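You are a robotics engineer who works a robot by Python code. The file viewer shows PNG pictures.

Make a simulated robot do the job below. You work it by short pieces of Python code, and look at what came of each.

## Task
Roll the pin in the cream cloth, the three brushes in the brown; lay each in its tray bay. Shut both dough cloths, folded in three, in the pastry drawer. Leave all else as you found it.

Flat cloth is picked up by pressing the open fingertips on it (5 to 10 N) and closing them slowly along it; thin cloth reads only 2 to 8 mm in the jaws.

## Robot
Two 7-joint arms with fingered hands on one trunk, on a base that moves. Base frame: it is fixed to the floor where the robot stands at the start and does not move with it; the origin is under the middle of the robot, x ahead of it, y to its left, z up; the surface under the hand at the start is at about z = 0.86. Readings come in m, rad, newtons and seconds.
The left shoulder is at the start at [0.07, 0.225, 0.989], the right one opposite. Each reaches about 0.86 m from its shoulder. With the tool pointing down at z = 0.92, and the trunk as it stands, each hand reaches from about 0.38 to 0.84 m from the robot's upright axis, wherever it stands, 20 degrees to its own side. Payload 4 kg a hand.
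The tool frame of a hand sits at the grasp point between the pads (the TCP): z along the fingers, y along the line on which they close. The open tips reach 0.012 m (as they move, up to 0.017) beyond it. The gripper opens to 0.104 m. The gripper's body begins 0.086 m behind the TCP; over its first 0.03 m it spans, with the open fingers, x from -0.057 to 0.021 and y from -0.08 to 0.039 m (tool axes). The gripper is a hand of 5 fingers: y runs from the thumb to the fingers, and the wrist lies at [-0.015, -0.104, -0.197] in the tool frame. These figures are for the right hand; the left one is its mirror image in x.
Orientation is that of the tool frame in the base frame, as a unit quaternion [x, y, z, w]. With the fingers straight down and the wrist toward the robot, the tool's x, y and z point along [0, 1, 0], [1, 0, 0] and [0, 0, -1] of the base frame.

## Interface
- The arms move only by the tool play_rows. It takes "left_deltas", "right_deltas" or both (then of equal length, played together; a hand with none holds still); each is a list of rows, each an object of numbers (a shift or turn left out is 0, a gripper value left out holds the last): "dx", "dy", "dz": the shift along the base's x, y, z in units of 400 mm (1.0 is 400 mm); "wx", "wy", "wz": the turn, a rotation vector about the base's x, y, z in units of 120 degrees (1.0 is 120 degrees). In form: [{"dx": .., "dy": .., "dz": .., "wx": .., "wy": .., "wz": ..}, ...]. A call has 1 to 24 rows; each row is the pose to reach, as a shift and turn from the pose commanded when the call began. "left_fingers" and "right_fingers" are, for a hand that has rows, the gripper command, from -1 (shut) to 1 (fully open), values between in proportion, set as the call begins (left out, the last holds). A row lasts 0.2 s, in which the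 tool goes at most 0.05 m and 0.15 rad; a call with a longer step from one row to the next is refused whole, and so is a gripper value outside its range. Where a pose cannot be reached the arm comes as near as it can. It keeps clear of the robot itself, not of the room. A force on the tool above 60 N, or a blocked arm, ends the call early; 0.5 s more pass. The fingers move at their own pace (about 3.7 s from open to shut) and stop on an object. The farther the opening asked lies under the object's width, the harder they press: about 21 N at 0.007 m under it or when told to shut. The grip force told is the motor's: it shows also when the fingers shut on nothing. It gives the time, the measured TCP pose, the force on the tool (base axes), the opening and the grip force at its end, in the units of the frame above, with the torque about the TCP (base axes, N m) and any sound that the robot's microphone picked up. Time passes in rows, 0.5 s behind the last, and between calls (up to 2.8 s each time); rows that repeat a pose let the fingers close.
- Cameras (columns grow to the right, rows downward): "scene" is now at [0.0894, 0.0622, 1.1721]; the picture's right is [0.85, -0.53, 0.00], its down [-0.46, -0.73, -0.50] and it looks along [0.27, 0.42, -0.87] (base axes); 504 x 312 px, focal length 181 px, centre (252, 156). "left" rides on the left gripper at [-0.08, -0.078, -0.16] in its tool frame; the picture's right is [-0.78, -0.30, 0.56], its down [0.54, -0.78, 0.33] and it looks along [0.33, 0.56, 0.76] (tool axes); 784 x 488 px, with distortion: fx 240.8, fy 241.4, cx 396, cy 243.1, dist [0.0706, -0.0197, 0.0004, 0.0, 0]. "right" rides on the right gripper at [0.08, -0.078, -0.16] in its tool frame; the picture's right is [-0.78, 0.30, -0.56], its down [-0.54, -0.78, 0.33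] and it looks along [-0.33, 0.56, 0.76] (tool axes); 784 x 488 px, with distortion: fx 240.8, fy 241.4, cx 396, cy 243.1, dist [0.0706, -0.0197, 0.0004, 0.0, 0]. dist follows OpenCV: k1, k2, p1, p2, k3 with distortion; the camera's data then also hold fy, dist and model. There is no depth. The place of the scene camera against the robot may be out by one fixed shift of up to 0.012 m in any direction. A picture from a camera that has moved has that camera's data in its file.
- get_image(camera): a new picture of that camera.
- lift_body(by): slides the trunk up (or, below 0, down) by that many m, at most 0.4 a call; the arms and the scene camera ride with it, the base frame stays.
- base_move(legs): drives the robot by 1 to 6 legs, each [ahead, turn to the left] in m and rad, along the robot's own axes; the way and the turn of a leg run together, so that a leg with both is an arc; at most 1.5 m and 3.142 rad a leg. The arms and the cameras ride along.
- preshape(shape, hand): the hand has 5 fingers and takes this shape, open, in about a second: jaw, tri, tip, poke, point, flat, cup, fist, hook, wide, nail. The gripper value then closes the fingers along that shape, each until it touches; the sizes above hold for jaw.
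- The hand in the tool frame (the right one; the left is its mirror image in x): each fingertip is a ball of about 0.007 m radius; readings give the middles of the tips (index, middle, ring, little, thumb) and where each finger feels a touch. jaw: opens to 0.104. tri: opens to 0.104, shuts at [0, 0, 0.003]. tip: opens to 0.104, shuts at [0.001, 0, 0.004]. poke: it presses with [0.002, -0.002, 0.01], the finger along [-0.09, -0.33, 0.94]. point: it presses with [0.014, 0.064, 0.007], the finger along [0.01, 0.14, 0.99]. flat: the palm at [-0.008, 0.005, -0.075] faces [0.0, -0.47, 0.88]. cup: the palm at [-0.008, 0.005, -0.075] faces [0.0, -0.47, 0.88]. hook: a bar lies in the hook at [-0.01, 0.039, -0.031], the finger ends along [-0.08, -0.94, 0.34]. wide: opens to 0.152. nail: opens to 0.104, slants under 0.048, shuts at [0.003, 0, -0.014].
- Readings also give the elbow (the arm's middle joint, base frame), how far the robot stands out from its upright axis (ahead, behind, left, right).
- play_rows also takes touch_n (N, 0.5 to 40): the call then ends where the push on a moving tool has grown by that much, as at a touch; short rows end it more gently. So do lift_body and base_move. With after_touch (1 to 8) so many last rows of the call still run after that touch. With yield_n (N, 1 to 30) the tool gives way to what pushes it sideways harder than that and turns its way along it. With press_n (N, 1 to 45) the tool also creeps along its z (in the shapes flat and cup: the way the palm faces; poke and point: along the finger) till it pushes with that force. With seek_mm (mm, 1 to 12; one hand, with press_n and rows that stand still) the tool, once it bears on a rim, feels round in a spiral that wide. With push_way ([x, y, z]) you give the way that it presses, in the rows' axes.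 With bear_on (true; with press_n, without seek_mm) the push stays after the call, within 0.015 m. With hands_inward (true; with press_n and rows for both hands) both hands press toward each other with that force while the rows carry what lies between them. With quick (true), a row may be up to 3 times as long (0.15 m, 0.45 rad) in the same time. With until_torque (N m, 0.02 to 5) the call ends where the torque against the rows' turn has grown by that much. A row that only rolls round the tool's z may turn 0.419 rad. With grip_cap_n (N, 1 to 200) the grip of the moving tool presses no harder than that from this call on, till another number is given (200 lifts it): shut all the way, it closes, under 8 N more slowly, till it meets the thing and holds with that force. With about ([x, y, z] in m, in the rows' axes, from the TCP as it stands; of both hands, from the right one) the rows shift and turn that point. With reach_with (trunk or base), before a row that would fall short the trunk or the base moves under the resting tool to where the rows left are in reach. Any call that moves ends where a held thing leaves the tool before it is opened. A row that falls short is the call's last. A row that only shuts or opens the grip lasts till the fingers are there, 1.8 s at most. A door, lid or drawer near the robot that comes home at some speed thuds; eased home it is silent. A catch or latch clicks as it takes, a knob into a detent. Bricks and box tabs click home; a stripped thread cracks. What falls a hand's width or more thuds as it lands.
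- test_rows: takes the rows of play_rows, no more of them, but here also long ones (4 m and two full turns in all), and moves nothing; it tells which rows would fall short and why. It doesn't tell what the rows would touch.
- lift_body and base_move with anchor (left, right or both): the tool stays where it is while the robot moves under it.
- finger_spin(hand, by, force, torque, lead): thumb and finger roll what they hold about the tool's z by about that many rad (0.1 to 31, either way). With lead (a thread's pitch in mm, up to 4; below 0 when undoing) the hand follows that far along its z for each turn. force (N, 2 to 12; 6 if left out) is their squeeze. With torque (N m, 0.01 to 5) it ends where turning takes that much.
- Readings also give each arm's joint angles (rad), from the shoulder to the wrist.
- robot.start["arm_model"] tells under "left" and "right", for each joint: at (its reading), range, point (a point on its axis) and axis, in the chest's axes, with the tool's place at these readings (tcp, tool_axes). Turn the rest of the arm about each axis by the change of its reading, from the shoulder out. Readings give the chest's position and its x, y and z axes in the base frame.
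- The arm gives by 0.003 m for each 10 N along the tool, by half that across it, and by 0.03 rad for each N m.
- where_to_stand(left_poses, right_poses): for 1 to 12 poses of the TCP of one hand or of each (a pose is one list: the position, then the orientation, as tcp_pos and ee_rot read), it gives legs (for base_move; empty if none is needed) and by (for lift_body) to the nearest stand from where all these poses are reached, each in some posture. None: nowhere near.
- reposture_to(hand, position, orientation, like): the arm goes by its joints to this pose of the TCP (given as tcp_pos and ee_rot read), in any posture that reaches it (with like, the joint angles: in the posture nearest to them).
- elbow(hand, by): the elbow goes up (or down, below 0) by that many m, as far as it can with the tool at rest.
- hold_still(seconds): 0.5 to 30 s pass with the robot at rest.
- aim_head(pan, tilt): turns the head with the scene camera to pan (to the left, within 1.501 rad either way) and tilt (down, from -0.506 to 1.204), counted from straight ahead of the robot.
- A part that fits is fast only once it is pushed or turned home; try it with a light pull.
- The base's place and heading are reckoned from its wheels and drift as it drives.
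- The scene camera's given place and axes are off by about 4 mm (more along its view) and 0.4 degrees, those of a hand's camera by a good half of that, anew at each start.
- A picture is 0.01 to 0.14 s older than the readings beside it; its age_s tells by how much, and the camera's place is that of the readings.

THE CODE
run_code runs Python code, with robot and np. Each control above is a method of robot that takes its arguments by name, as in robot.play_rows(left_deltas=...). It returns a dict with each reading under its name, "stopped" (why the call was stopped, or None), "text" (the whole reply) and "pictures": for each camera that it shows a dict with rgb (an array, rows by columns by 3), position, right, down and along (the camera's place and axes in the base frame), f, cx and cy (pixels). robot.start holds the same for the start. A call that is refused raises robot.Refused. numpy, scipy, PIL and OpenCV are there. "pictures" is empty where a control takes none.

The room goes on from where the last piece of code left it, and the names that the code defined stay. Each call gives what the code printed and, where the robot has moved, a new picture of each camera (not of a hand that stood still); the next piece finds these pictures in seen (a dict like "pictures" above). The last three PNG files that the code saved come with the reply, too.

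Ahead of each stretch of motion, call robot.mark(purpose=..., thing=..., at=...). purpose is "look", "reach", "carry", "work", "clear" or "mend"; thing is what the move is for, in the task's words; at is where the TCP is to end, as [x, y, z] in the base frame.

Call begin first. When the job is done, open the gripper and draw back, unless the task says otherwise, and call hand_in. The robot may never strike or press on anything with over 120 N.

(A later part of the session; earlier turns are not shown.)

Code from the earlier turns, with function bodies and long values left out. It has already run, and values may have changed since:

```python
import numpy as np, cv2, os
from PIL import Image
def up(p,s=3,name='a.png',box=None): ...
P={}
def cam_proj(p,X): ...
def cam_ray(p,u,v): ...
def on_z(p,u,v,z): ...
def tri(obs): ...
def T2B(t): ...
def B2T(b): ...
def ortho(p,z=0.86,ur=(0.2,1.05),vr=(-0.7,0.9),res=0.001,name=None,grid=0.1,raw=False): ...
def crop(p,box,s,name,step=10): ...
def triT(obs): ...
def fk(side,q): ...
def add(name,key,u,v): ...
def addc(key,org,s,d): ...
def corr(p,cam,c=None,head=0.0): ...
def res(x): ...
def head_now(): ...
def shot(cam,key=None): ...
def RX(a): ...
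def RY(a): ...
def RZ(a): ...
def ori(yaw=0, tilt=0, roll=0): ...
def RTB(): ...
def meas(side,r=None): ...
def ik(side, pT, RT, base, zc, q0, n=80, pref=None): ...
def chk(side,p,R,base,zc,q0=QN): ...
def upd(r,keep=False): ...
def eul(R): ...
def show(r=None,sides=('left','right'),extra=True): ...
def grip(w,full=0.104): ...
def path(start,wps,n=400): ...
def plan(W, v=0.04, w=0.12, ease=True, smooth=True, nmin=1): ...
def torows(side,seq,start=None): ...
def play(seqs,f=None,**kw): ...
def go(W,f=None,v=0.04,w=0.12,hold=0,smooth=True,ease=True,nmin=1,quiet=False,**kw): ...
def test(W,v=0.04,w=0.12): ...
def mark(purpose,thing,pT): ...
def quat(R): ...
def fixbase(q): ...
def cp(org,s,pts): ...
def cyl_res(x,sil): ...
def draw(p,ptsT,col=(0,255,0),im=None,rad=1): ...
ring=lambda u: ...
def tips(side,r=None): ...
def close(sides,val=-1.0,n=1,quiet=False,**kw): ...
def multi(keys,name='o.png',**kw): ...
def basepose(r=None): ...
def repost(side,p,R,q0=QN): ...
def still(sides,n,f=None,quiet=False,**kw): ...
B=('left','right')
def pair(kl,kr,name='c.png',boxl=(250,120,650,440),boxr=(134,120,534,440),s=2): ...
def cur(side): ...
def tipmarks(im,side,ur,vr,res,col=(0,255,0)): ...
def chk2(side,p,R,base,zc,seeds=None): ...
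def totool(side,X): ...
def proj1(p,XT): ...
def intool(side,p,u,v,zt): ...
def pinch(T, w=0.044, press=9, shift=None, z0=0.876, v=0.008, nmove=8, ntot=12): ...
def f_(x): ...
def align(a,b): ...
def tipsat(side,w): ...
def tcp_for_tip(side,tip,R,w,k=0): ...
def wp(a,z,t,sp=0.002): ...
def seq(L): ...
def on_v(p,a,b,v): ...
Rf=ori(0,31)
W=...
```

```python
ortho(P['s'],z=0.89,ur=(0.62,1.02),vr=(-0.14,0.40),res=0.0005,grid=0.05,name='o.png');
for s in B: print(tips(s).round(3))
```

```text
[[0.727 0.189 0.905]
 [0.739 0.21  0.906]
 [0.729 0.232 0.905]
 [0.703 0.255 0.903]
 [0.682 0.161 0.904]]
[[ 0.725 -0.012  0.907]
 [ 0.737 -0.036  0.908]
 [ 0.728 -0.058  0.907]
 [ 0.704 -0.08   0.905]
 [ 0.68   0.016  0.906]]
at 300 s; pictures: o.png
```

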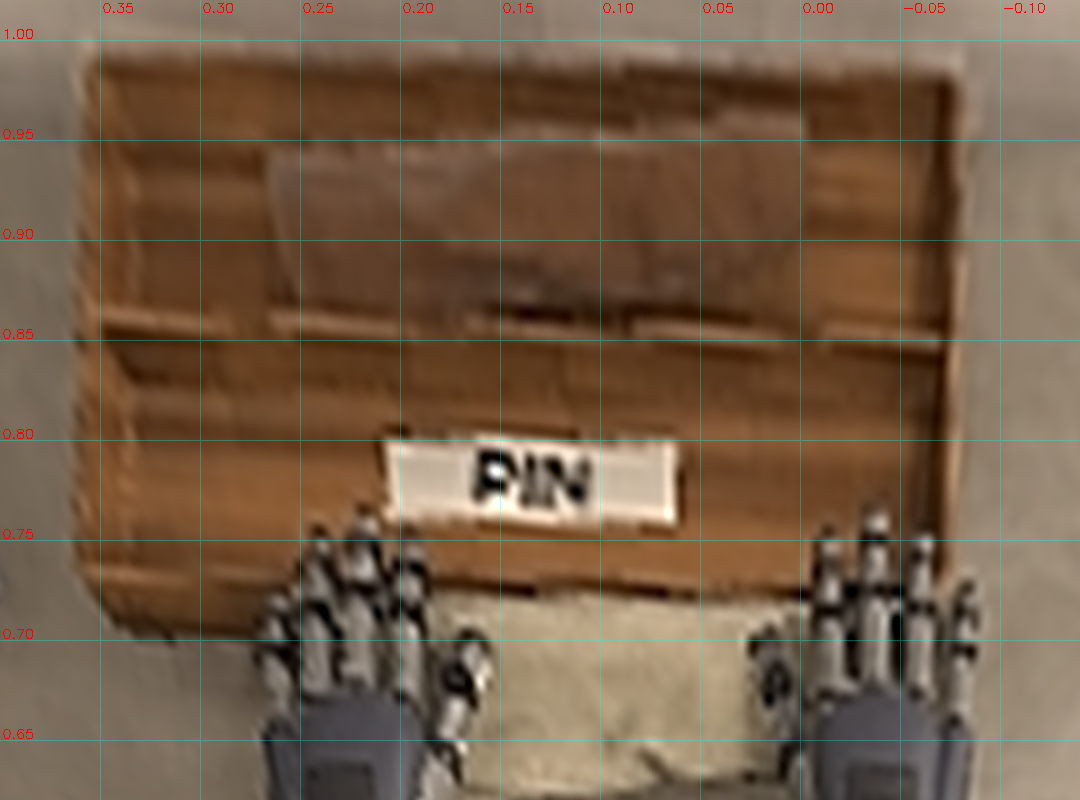

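```python
mark('mend','pin in the cream cloth',cur('right')[0]+[-0.17,0,0])
r=go({s:[(cur(s)[0]+[-0.07,0,0],cur(s)[1])] for s in B},v=0.012,press_n=4)
shot('left','l'); shot('right','r'); pair('l','r',boxl=(250,0,784,400),boxr=(0,0,534,400),s=1.7)
shot('scene','s'); ortho(P['s'],z=0.882,ur=(0.52,0.76),vr=(-0.14,0.32),res=0.0004,grid=0.05,name='o.png');
```

```text
t 302.3 stopped None base [ 0.003 -0.027] 0.01 zc 1.2691
  left [0.5892 0.1992 0.8361] ytr [ 0.6 32.1 -0.4] F [ 2.4 -1.1  4.9] w 0.0959 g 0.1 el [0.2  0.43 1.06] q [ 0.54  0.8  -1.23  1.68 -0.56 -0.83  1.71]
  right [ 0.5886 -0.0248  0.8337] ytr [ 0.1 32.2  0.4] F [-1.5 -1.1  5.5] w 0.0 g 0.0 el [ 0.19 -0.27  0.96] q [ 0.31  0.12 -0.89  1.48 -0.78 -0.92  1.26]
   > left_touch: [-, -, [0.0327, 0.0967, -0.0194], -, -]
   > right_touch: [[0.0116, 0.0944, -0.0201], -, -, -, -]
   > left joints allow a turn about the tool's z of: [5.585, -3.142]
   > right joints allow a turn about the tool's z of: [0.524, -1.745]
at 303 s; pictures: scene, right, left, c.png, o.png
```

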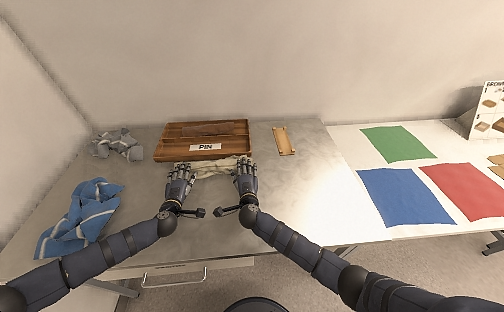

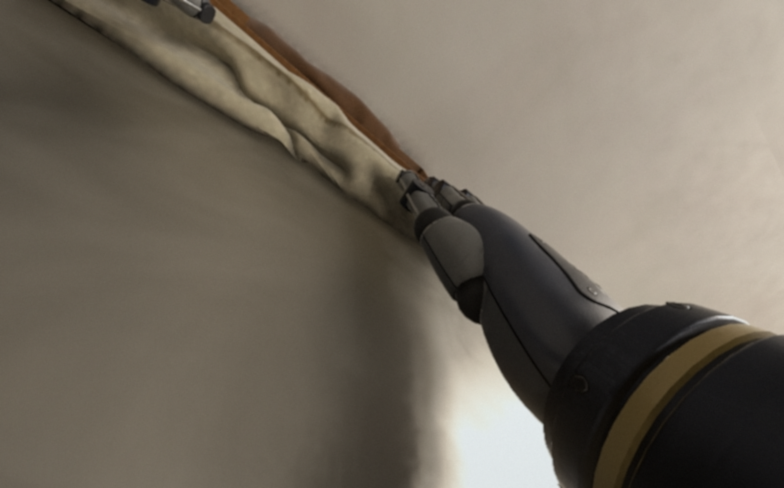

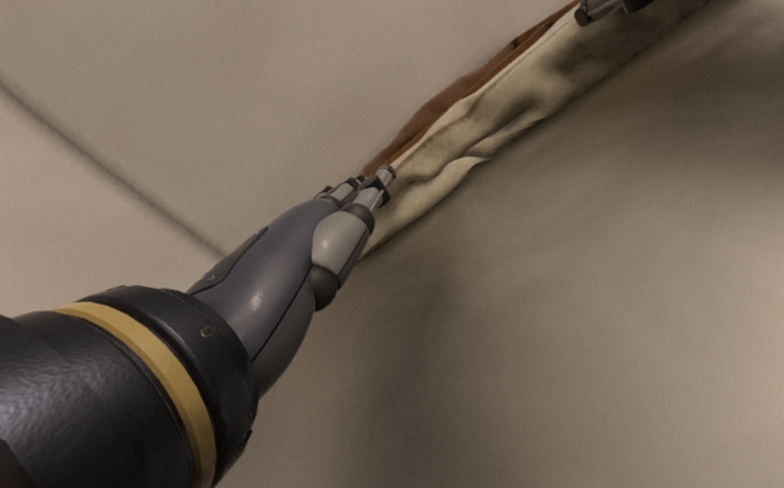

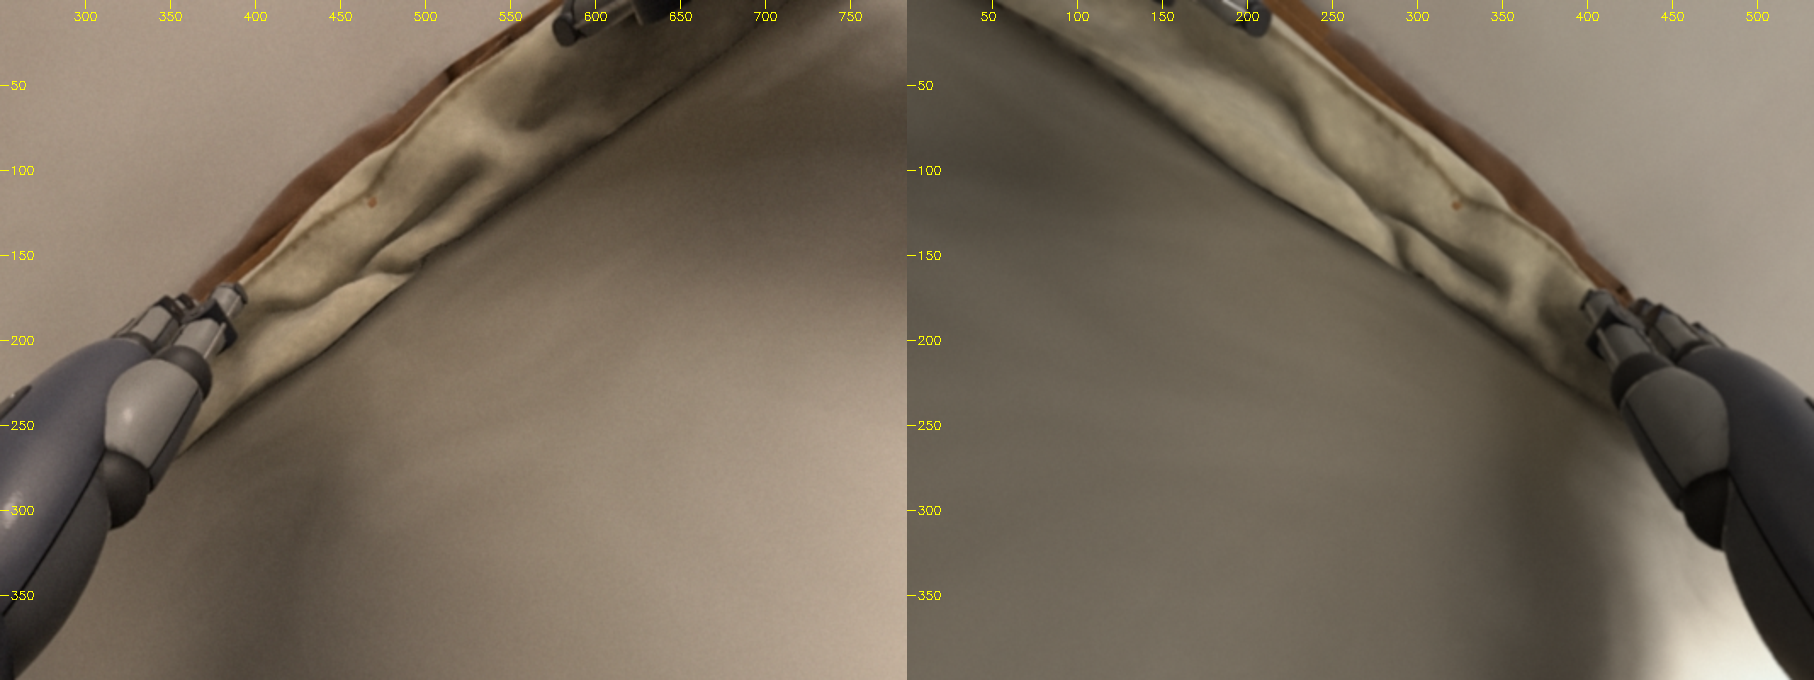

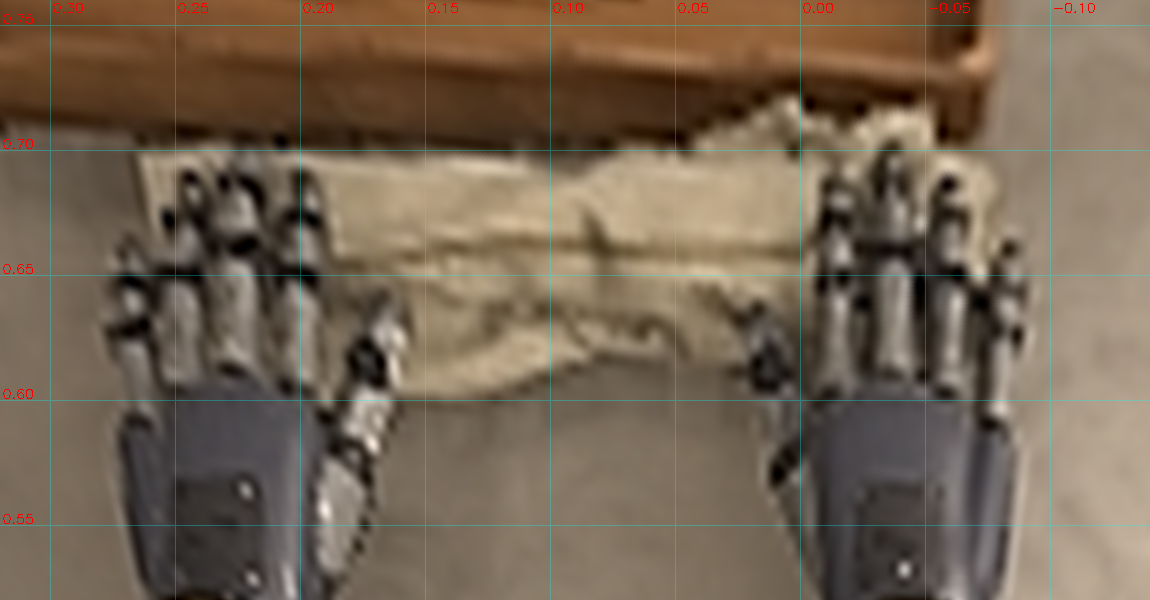

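```python
mark('work','pin in the cream cloth',[0.485,-0.025,0.838])
VV={'left':0.199,'right':-0.025}
W={s:[([cur(s)[0][0]+0.005,VV[s],0.862],Rf),([0.68,VV[s],0.866],Rf),([0.703,VV[s],0.856],Rf),([0.703,VV[s],0.843],Rf)] for s in B}
r=go(W,v=0.025,quiet=True)
r=still(B,5,press_n=4)
r=go({s:[(cur(s)[0]+[-0.11,0,0],cur(s)[1])] for s in B},v=0.012,press_n=4)
shot('left','l'); shot('right','r'); pair('l','r',boxl=(250,0,784,400),boxr=(0,0,534,400),s=1.7)
shot('scene','s'); ortho(P['s'],z=0.882,ur=(0.50,0.76),vr=(-0.14,0.32),res=0.0004,grid=0.05,name='o.png');
```

```text
t 307.2 stopped None base [ 0.003 -0.027] 0.01 zc 1.268
  left [0.7024 0.199  0.8448] ytr [ 0.1 29.7 -0.2] F [1.7 0.1 5.4] w 0.0959 g 0.0 el [0.27 0.38 1.07] q [ 0.76  0.61 -1.22  1.29 -0.32 -0.61  1.54]
  right [ 0.7023 -0.0235  0.8441] ytr [-0.2 29.9 -0.1] F [-0.1 -1.3  4.8] w 0.0959 g 0.0 el [ 0.27 -0.23  1.  ] q [ 0.59 -0.01 -0.81  1.06 -0.64 -0.76  1.22]
   > left_mean force: [1.48, 0.56, 5.38]
   > left_touch: [-, -, -, -, [-0.0231, -0.0013, -0.0663]]
   > right_mean force: [0.35, -1.96, 5.1]
   > right_touch: [-, -, -, -, [0.018, -0.0084, -0.0717]]
   > left joints allow a turn about the tool's z of: [2.269, -2.443]
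   > right joints allow a turn about the tool's z of: [0.349, -1.047]
t 310.1 stopped None base [ 0.003 -0.027] 0.01 zc 1.268
  left [0.593  0.1997 0.8411] ytr [ 0.1 30.2 -0.3] F [ 2.4 -1.9  3.2] w 0.0959 g 0.1 el [0.2  0.43 1.06] q [ 0.52  0.8  -1.15  1.7  -0.47 -0.8   1.6 ]
  right [ 0.5931 -0.0231  0.8415] ytr [-0.1 30.3  0.2] F [-0.3  0.5  3.4] w 0.0959 g 0.0 el [ 0.19 -0.26  0.96] q [ 0.31  0.09 -0.84  1.5  -0.72 -0.94  1.16]
   > left joints allow a turn about the tool's z of: [5.585, -3.142]
   > right joints allow a turn about the tool's z of: [0.349, -1.571]
at 311 s; pictures: scene, right, left, c.png, o.png
```

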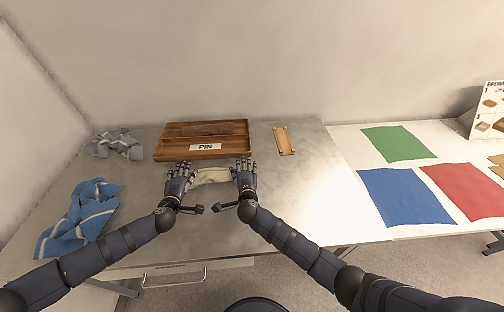

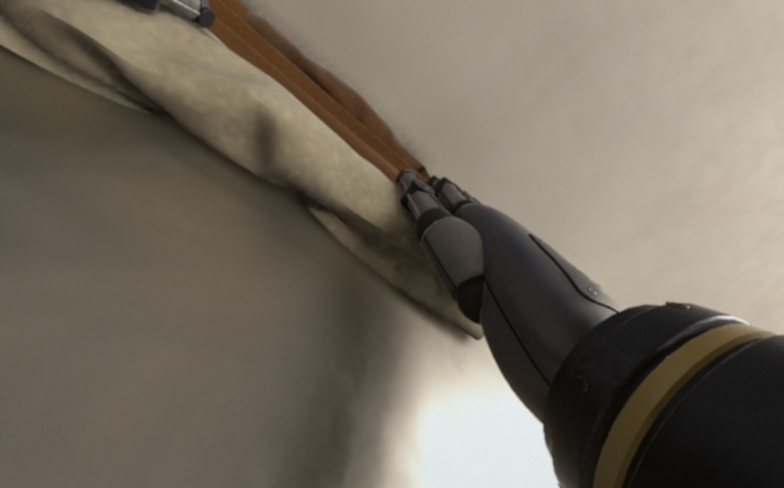

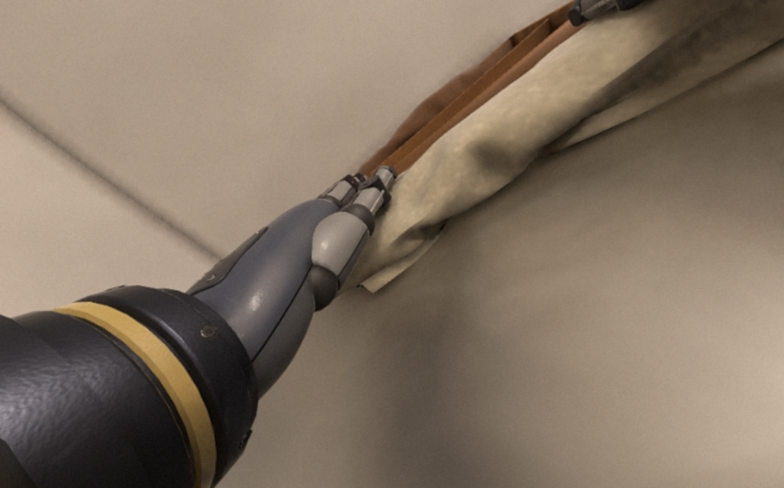

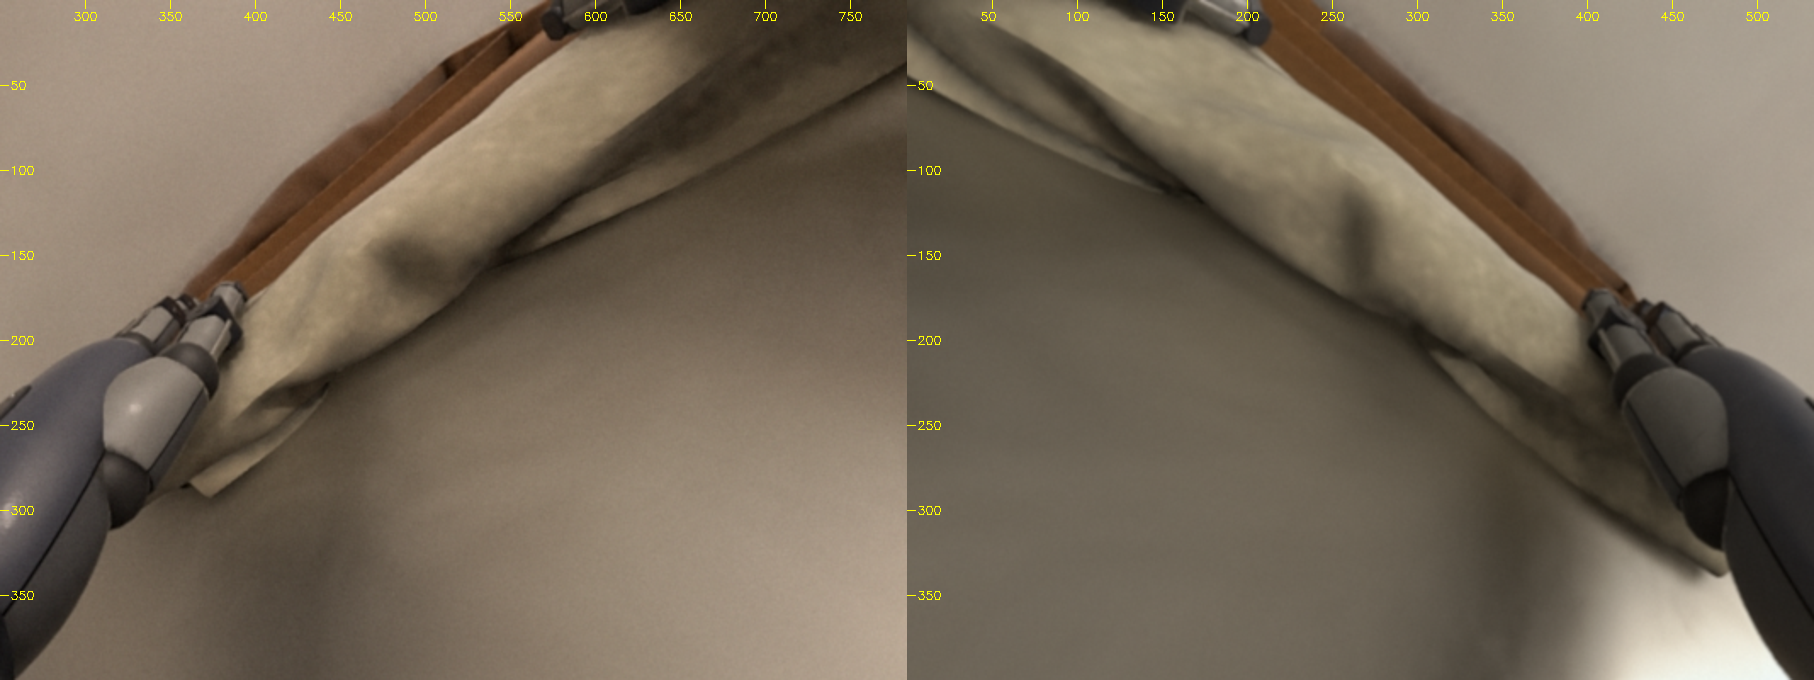

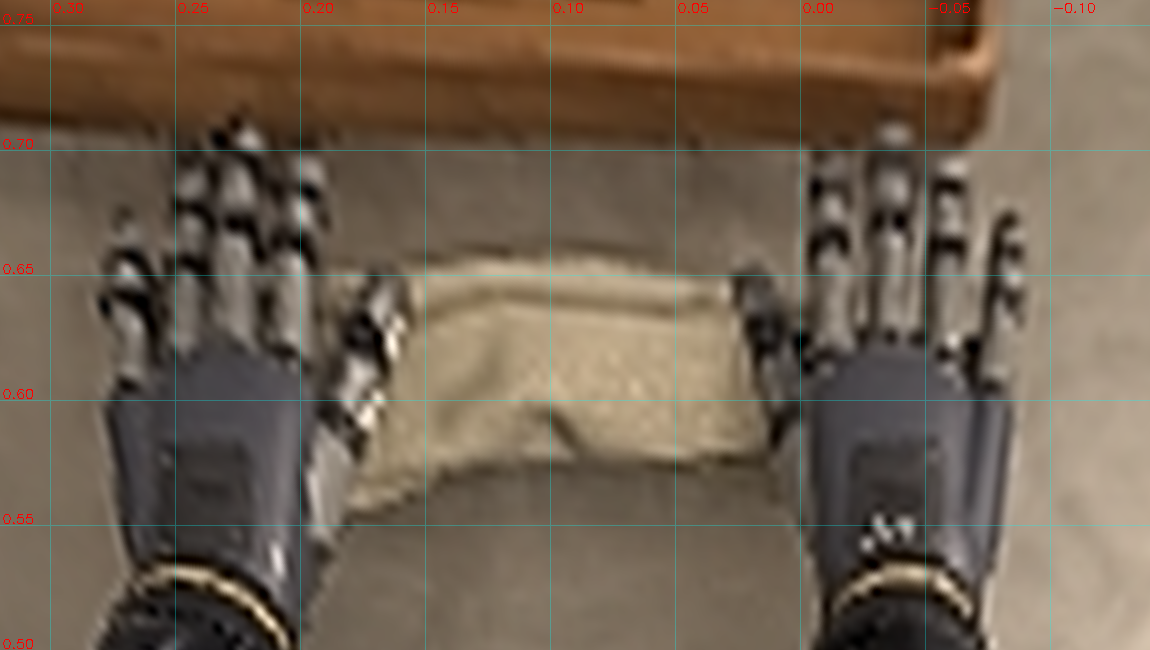

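```python
r=go({s:[(cur(s)[0]+[-0.10,0,0],cur(s)[1])] for s in B},v=0.012,press_n=5)
shot('left','l'); shot('right','r'); pair('l','r',boxl=(250,0,784,400),boxr=(0,0,534,400),s=1.7)
shot('scene','s'); ortho(P['s'],z=0.882,ur=(0.44,0.70),vr=(-0.14,0.32),res=0.0004,grid=0.05,name='o.png');
```

```text
t 313.3 stopped None base [ 0.003 -0.027] 0.01 zc 1.2681
  left [0.4929 0.1999 0.8355] ytr [ 0.  30.6  0.2] F [0.3 1.4 3.9] w 0.0959 g 0.1 el [0.14 0.45 1.06] q [ 0.28  0.92 -1.13  1.96 -0.66 -0.94  1.69]
  right [ 0.4927 -0.0236  0.8349] ytr [-0.1 30.8 -0. ] F [ 0.5 -0.2  5. ] w 0.0 g 0.1 el [ 0.11 -0.28  0.94] q [ 0.07  0.15 -0.9   1.74 -0.9  -1.02  1.19]
   > left joints allow a turn about the tool's z of: [5.411, -2.618]
   > right joints allow a turn about the tool's z of: [0.524, -4.363]
at 314 s; pictures: scene, right, left, c.png, o.png
```

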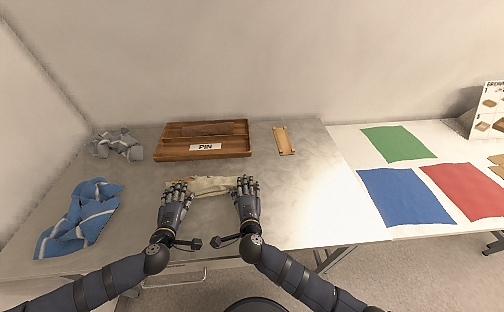

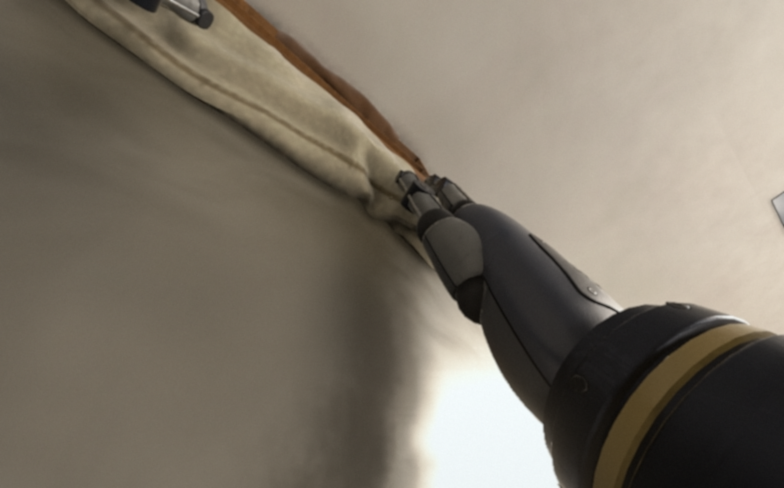

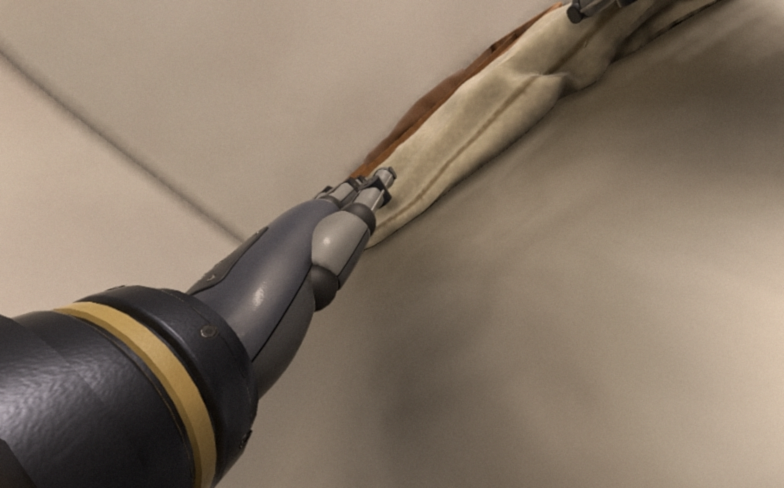

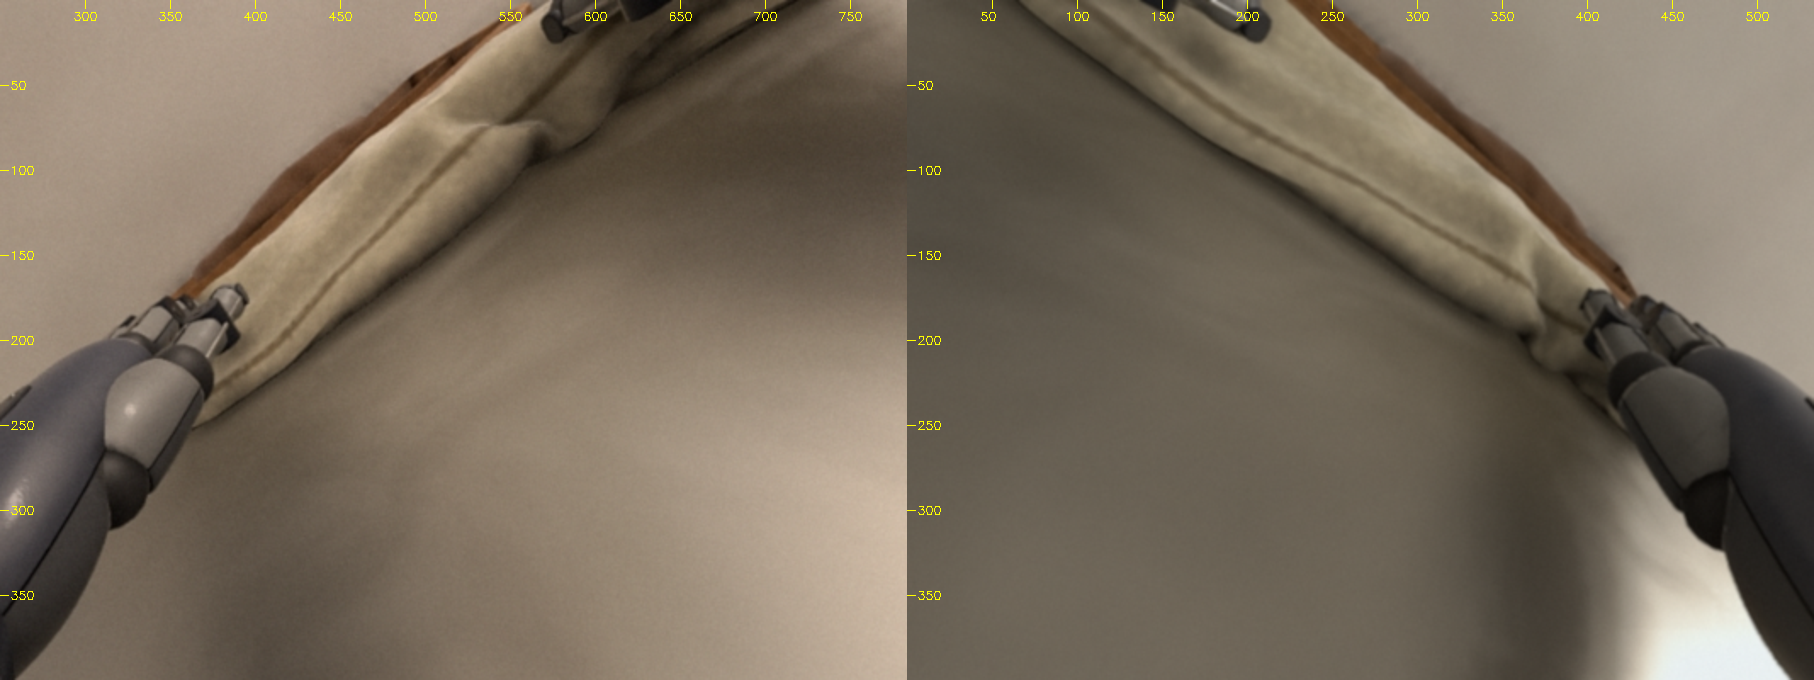

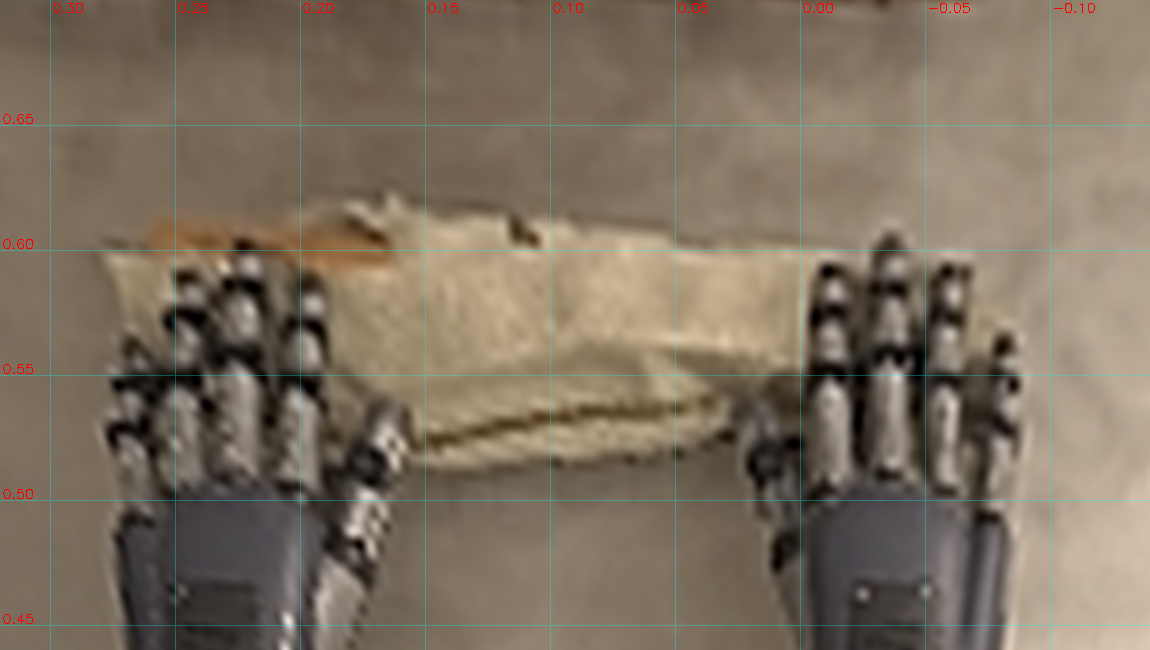

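```python
mark('clear','pin in the cream cloth',[0.56,-0.12,0.95])
W={'left':[(cur('left')[0]+[0,0,0.04],Rf),([0.58,0.29,0.96],ori(-15,0))],'right':[(cur('right')[0]+[0,0,0.04],Rf),([0.58,-0.12,0.96],ori(15,0))]}
r=go(W,v=0.035,w=0.12)
shot('left','l'); shot('right','r'); shot('scene','s')
multi(['s','l','r'],z=0.882,ur=(0.46,0.70),vr=(-0.14,0.32),res=0.0004,grid=0.05)
```

```text
t 316.4 stopped None base [ 0.003 -0.027] 0.01 zc 1.2687
  left [0.579  0.2902 0.9577] ytr [-15.5  -1.1  -0.3] F [ 0.5 -1.   0.4] w 0.0959 g 0.2 el [0.22 0.49 1.18] q [ 1.    1.09 -1.17  1.72  1.08 -0.91  0.4 ]
  right [ 0.5802 -0.1213  0.9567] ytr [15.1 -0.8 -0.2] F [0.  0.7 1.5] w 0.0 g 0.1 el [ 0.27 -0.33  1.01] q [ 0.59  0.3  -0.56  1.79  0.36 -1.52  0.39]
   > left joints allow a turn about the tool's z of: [2.793, -2.793]
   > right joints allow a turn about the tool's z of: [1.222, -3.316]
at 316 s; pictures: scene, right, left, o.png
```

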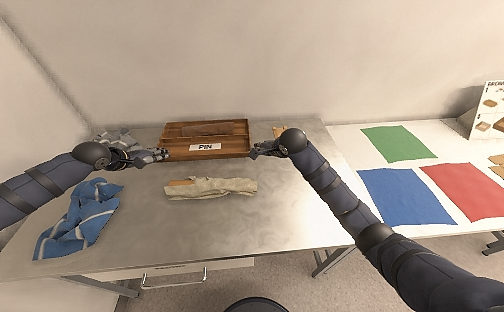

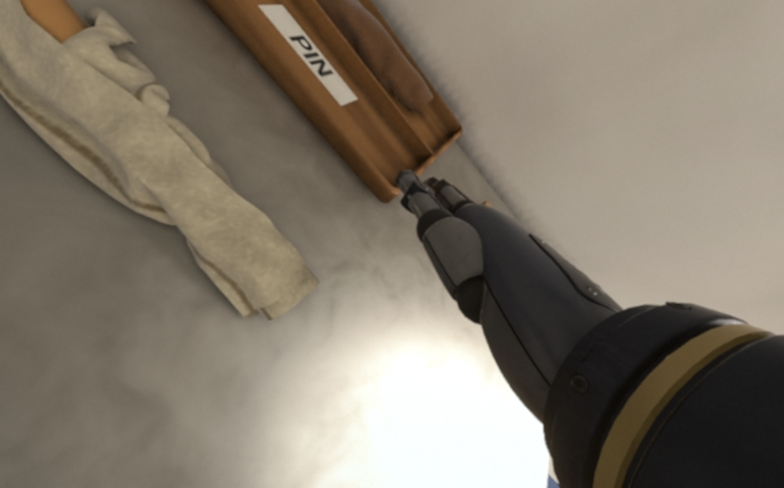

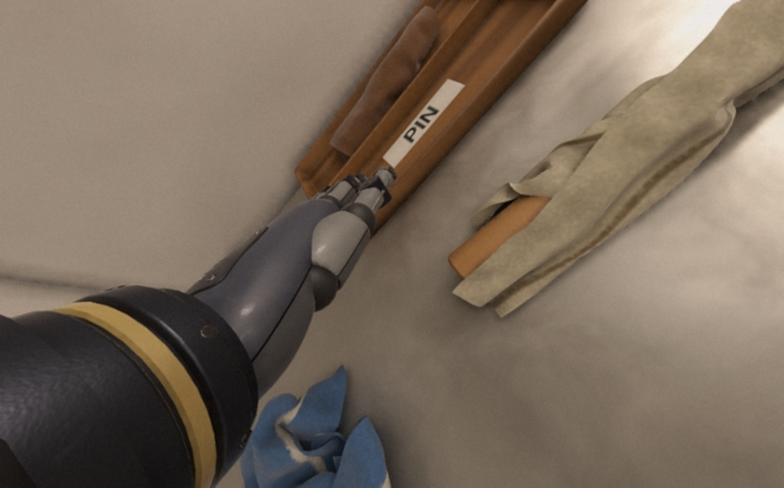

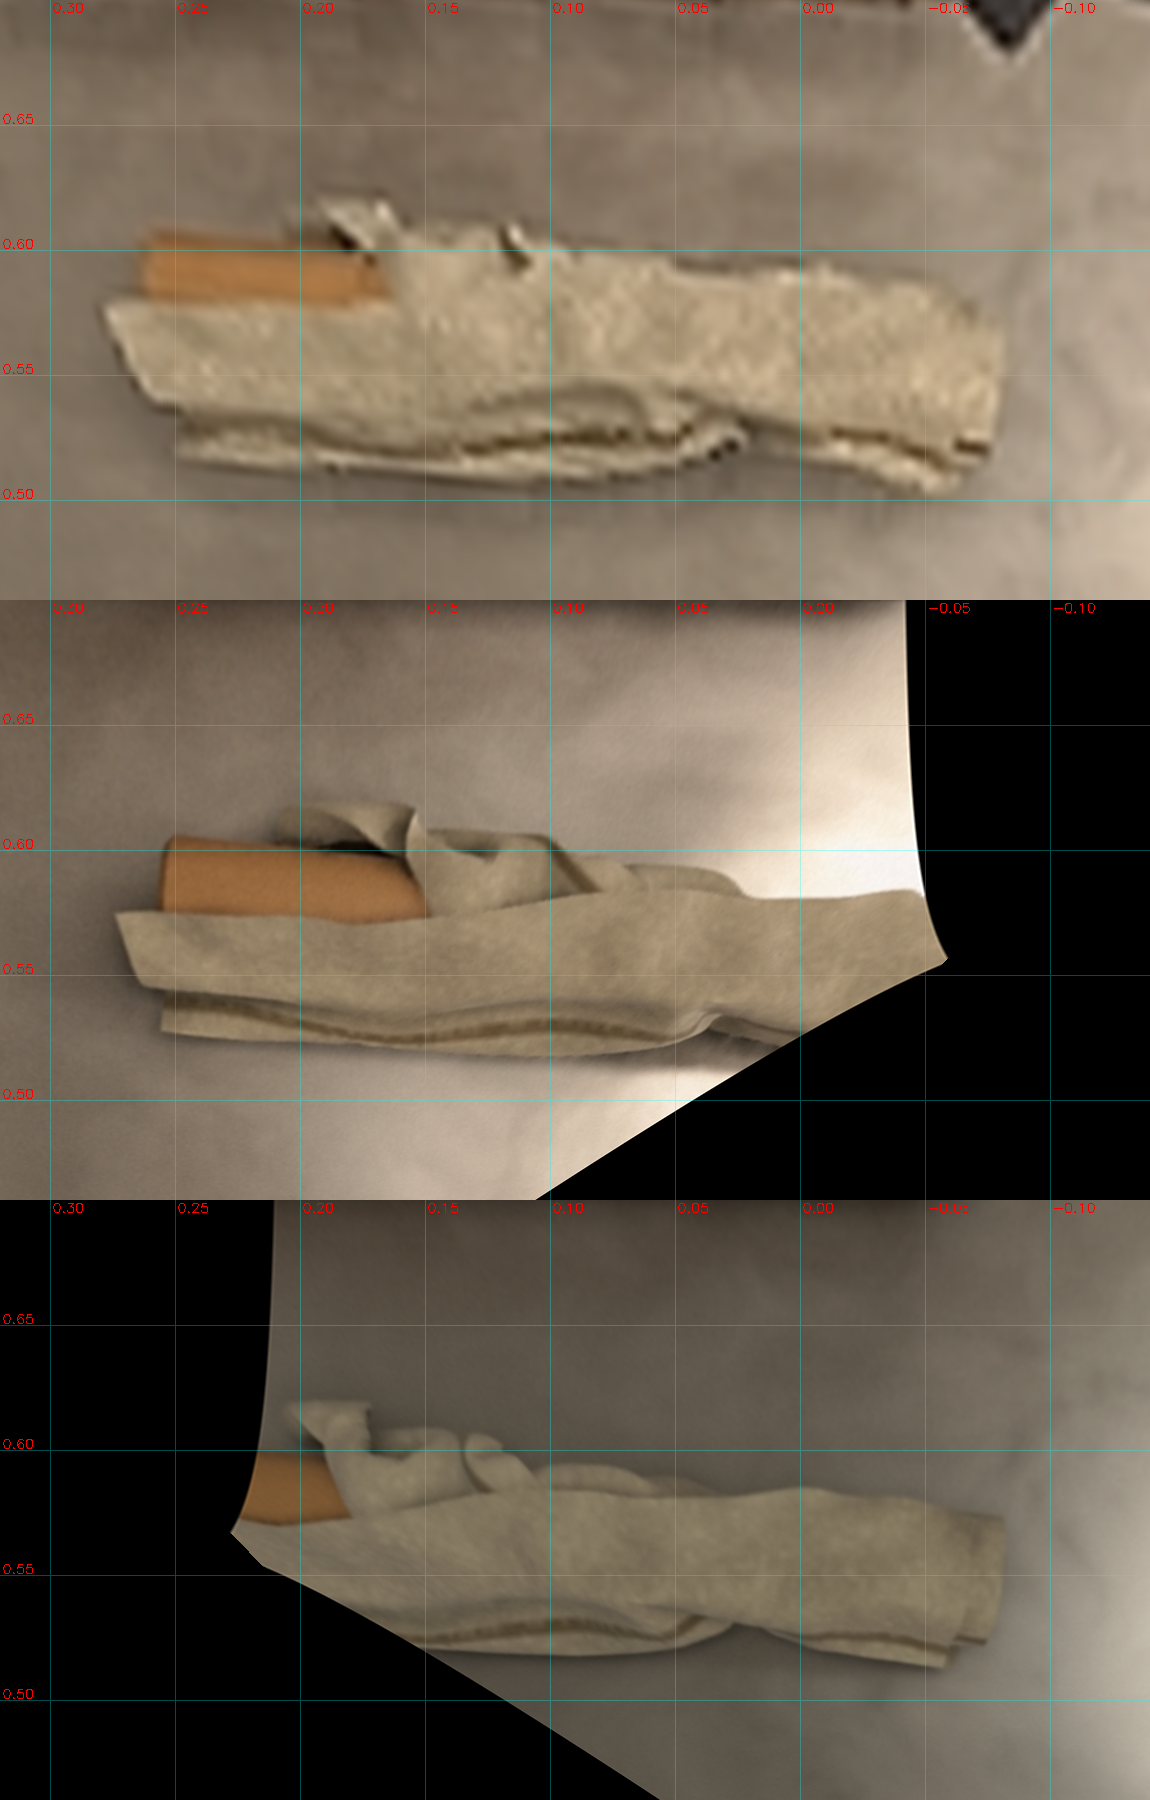

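```python
crop(P['l'],(430,0,784,330),4,'a.png',20)
crop(P['r'],(0,0,340,340),4,'b.png',20)
```

```text
at 316 s; pictures: a.png, b.png
```

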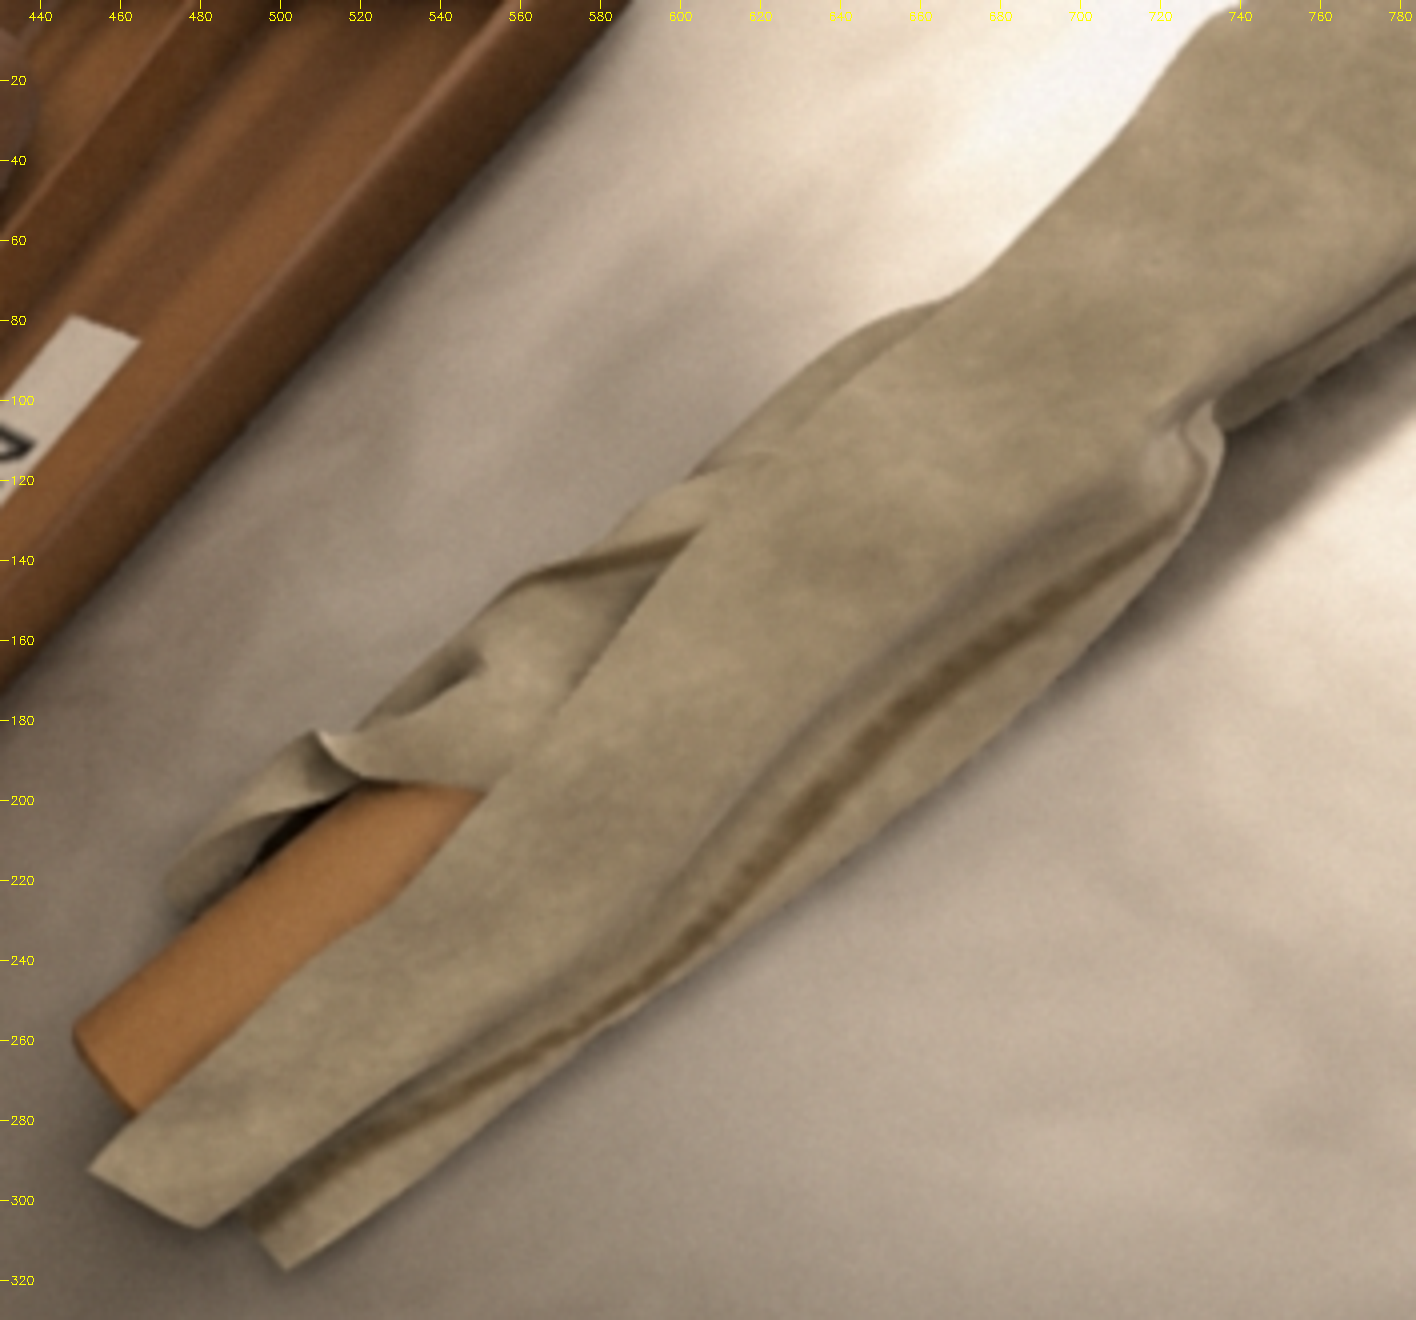

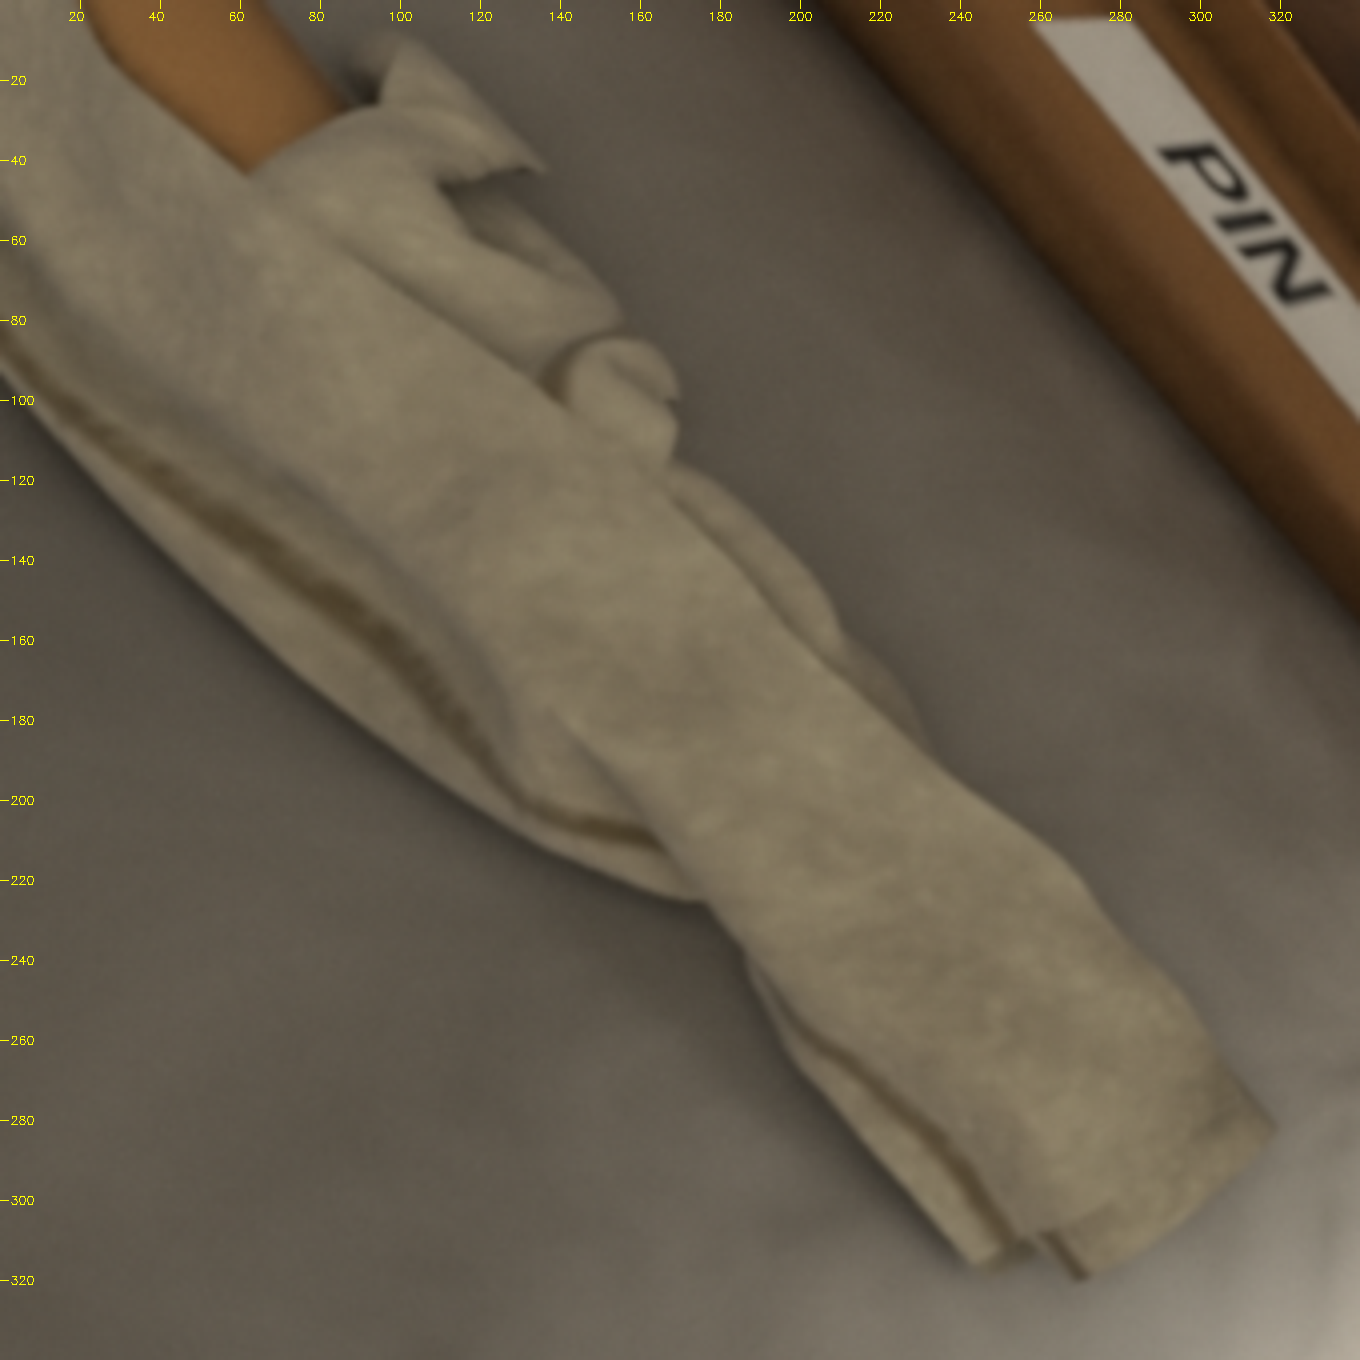

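```python
mark('mend','cream cloth',[0.516,0.088,0.877])
upd(robot.preshape(shape='jaw',hand='right')); upd(robot.preshape(shape='jaw',hand='left'))
W={'right':[([0.54,0.02,0.955],ori(5,6)),([0.516,0.088,0.925],ori(-4,10))],'left':[([0.57,0.33,0.98],ori(-20,0)),([0.56,0.36,1.0],ori(-25,0))]}
r=go(W,f={'right':grip(0.032),'left':grip(0.06)},v=0.03,hold=3)
shot('left','l'); shot('right','r')
ur=(0.46,0.66);vr=(-0.12,0.30)
ims=[tipmarks(ortho(P[k],z=0.882,ur=ur,vr=vr,res=0.0004,grid=0.02),'right',ur,vr,0.0004) for k in 'lr']
Image.fromarray(np.vstack(ims)).save('o.png')
```

```text
t 321.3 stopped None base [ 0.003 -0.027] 0.01 zc 1.268
  right [0.5165 0.0877 0.9251] ytr [-4.   9.9 -0.1] F [-1.  -1.6  1.4] w 0.0312 g 0.2 el [ 0.29 -0.21  1.02] q [ 0.7  -0.08 -1.18  1.58 -0.17 -1.66  1.22]
  left [0.5598 0.3596 1.    ] ytr [-24.6   0.2   0.1] F [ 0.1 -1.2 -1.6] w 0.0593 g 0.2 el [0.17 0.51 1.22] q [ 1.02  1.27 -1.1   1.68  1.45 -0.88 -0.08]
   > left_mean force: [0.57, -0.99, -1.84]
   > right_mean force: [-0.75, -1.28, 1.01]
   > left joints allow a turn about the tool's z of: [2.618, -3.142]
   > right joints allow a turn about the tool's z of: [0.349, -3.142]
at 321 s; pictures: scene, right, left, o.png
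```

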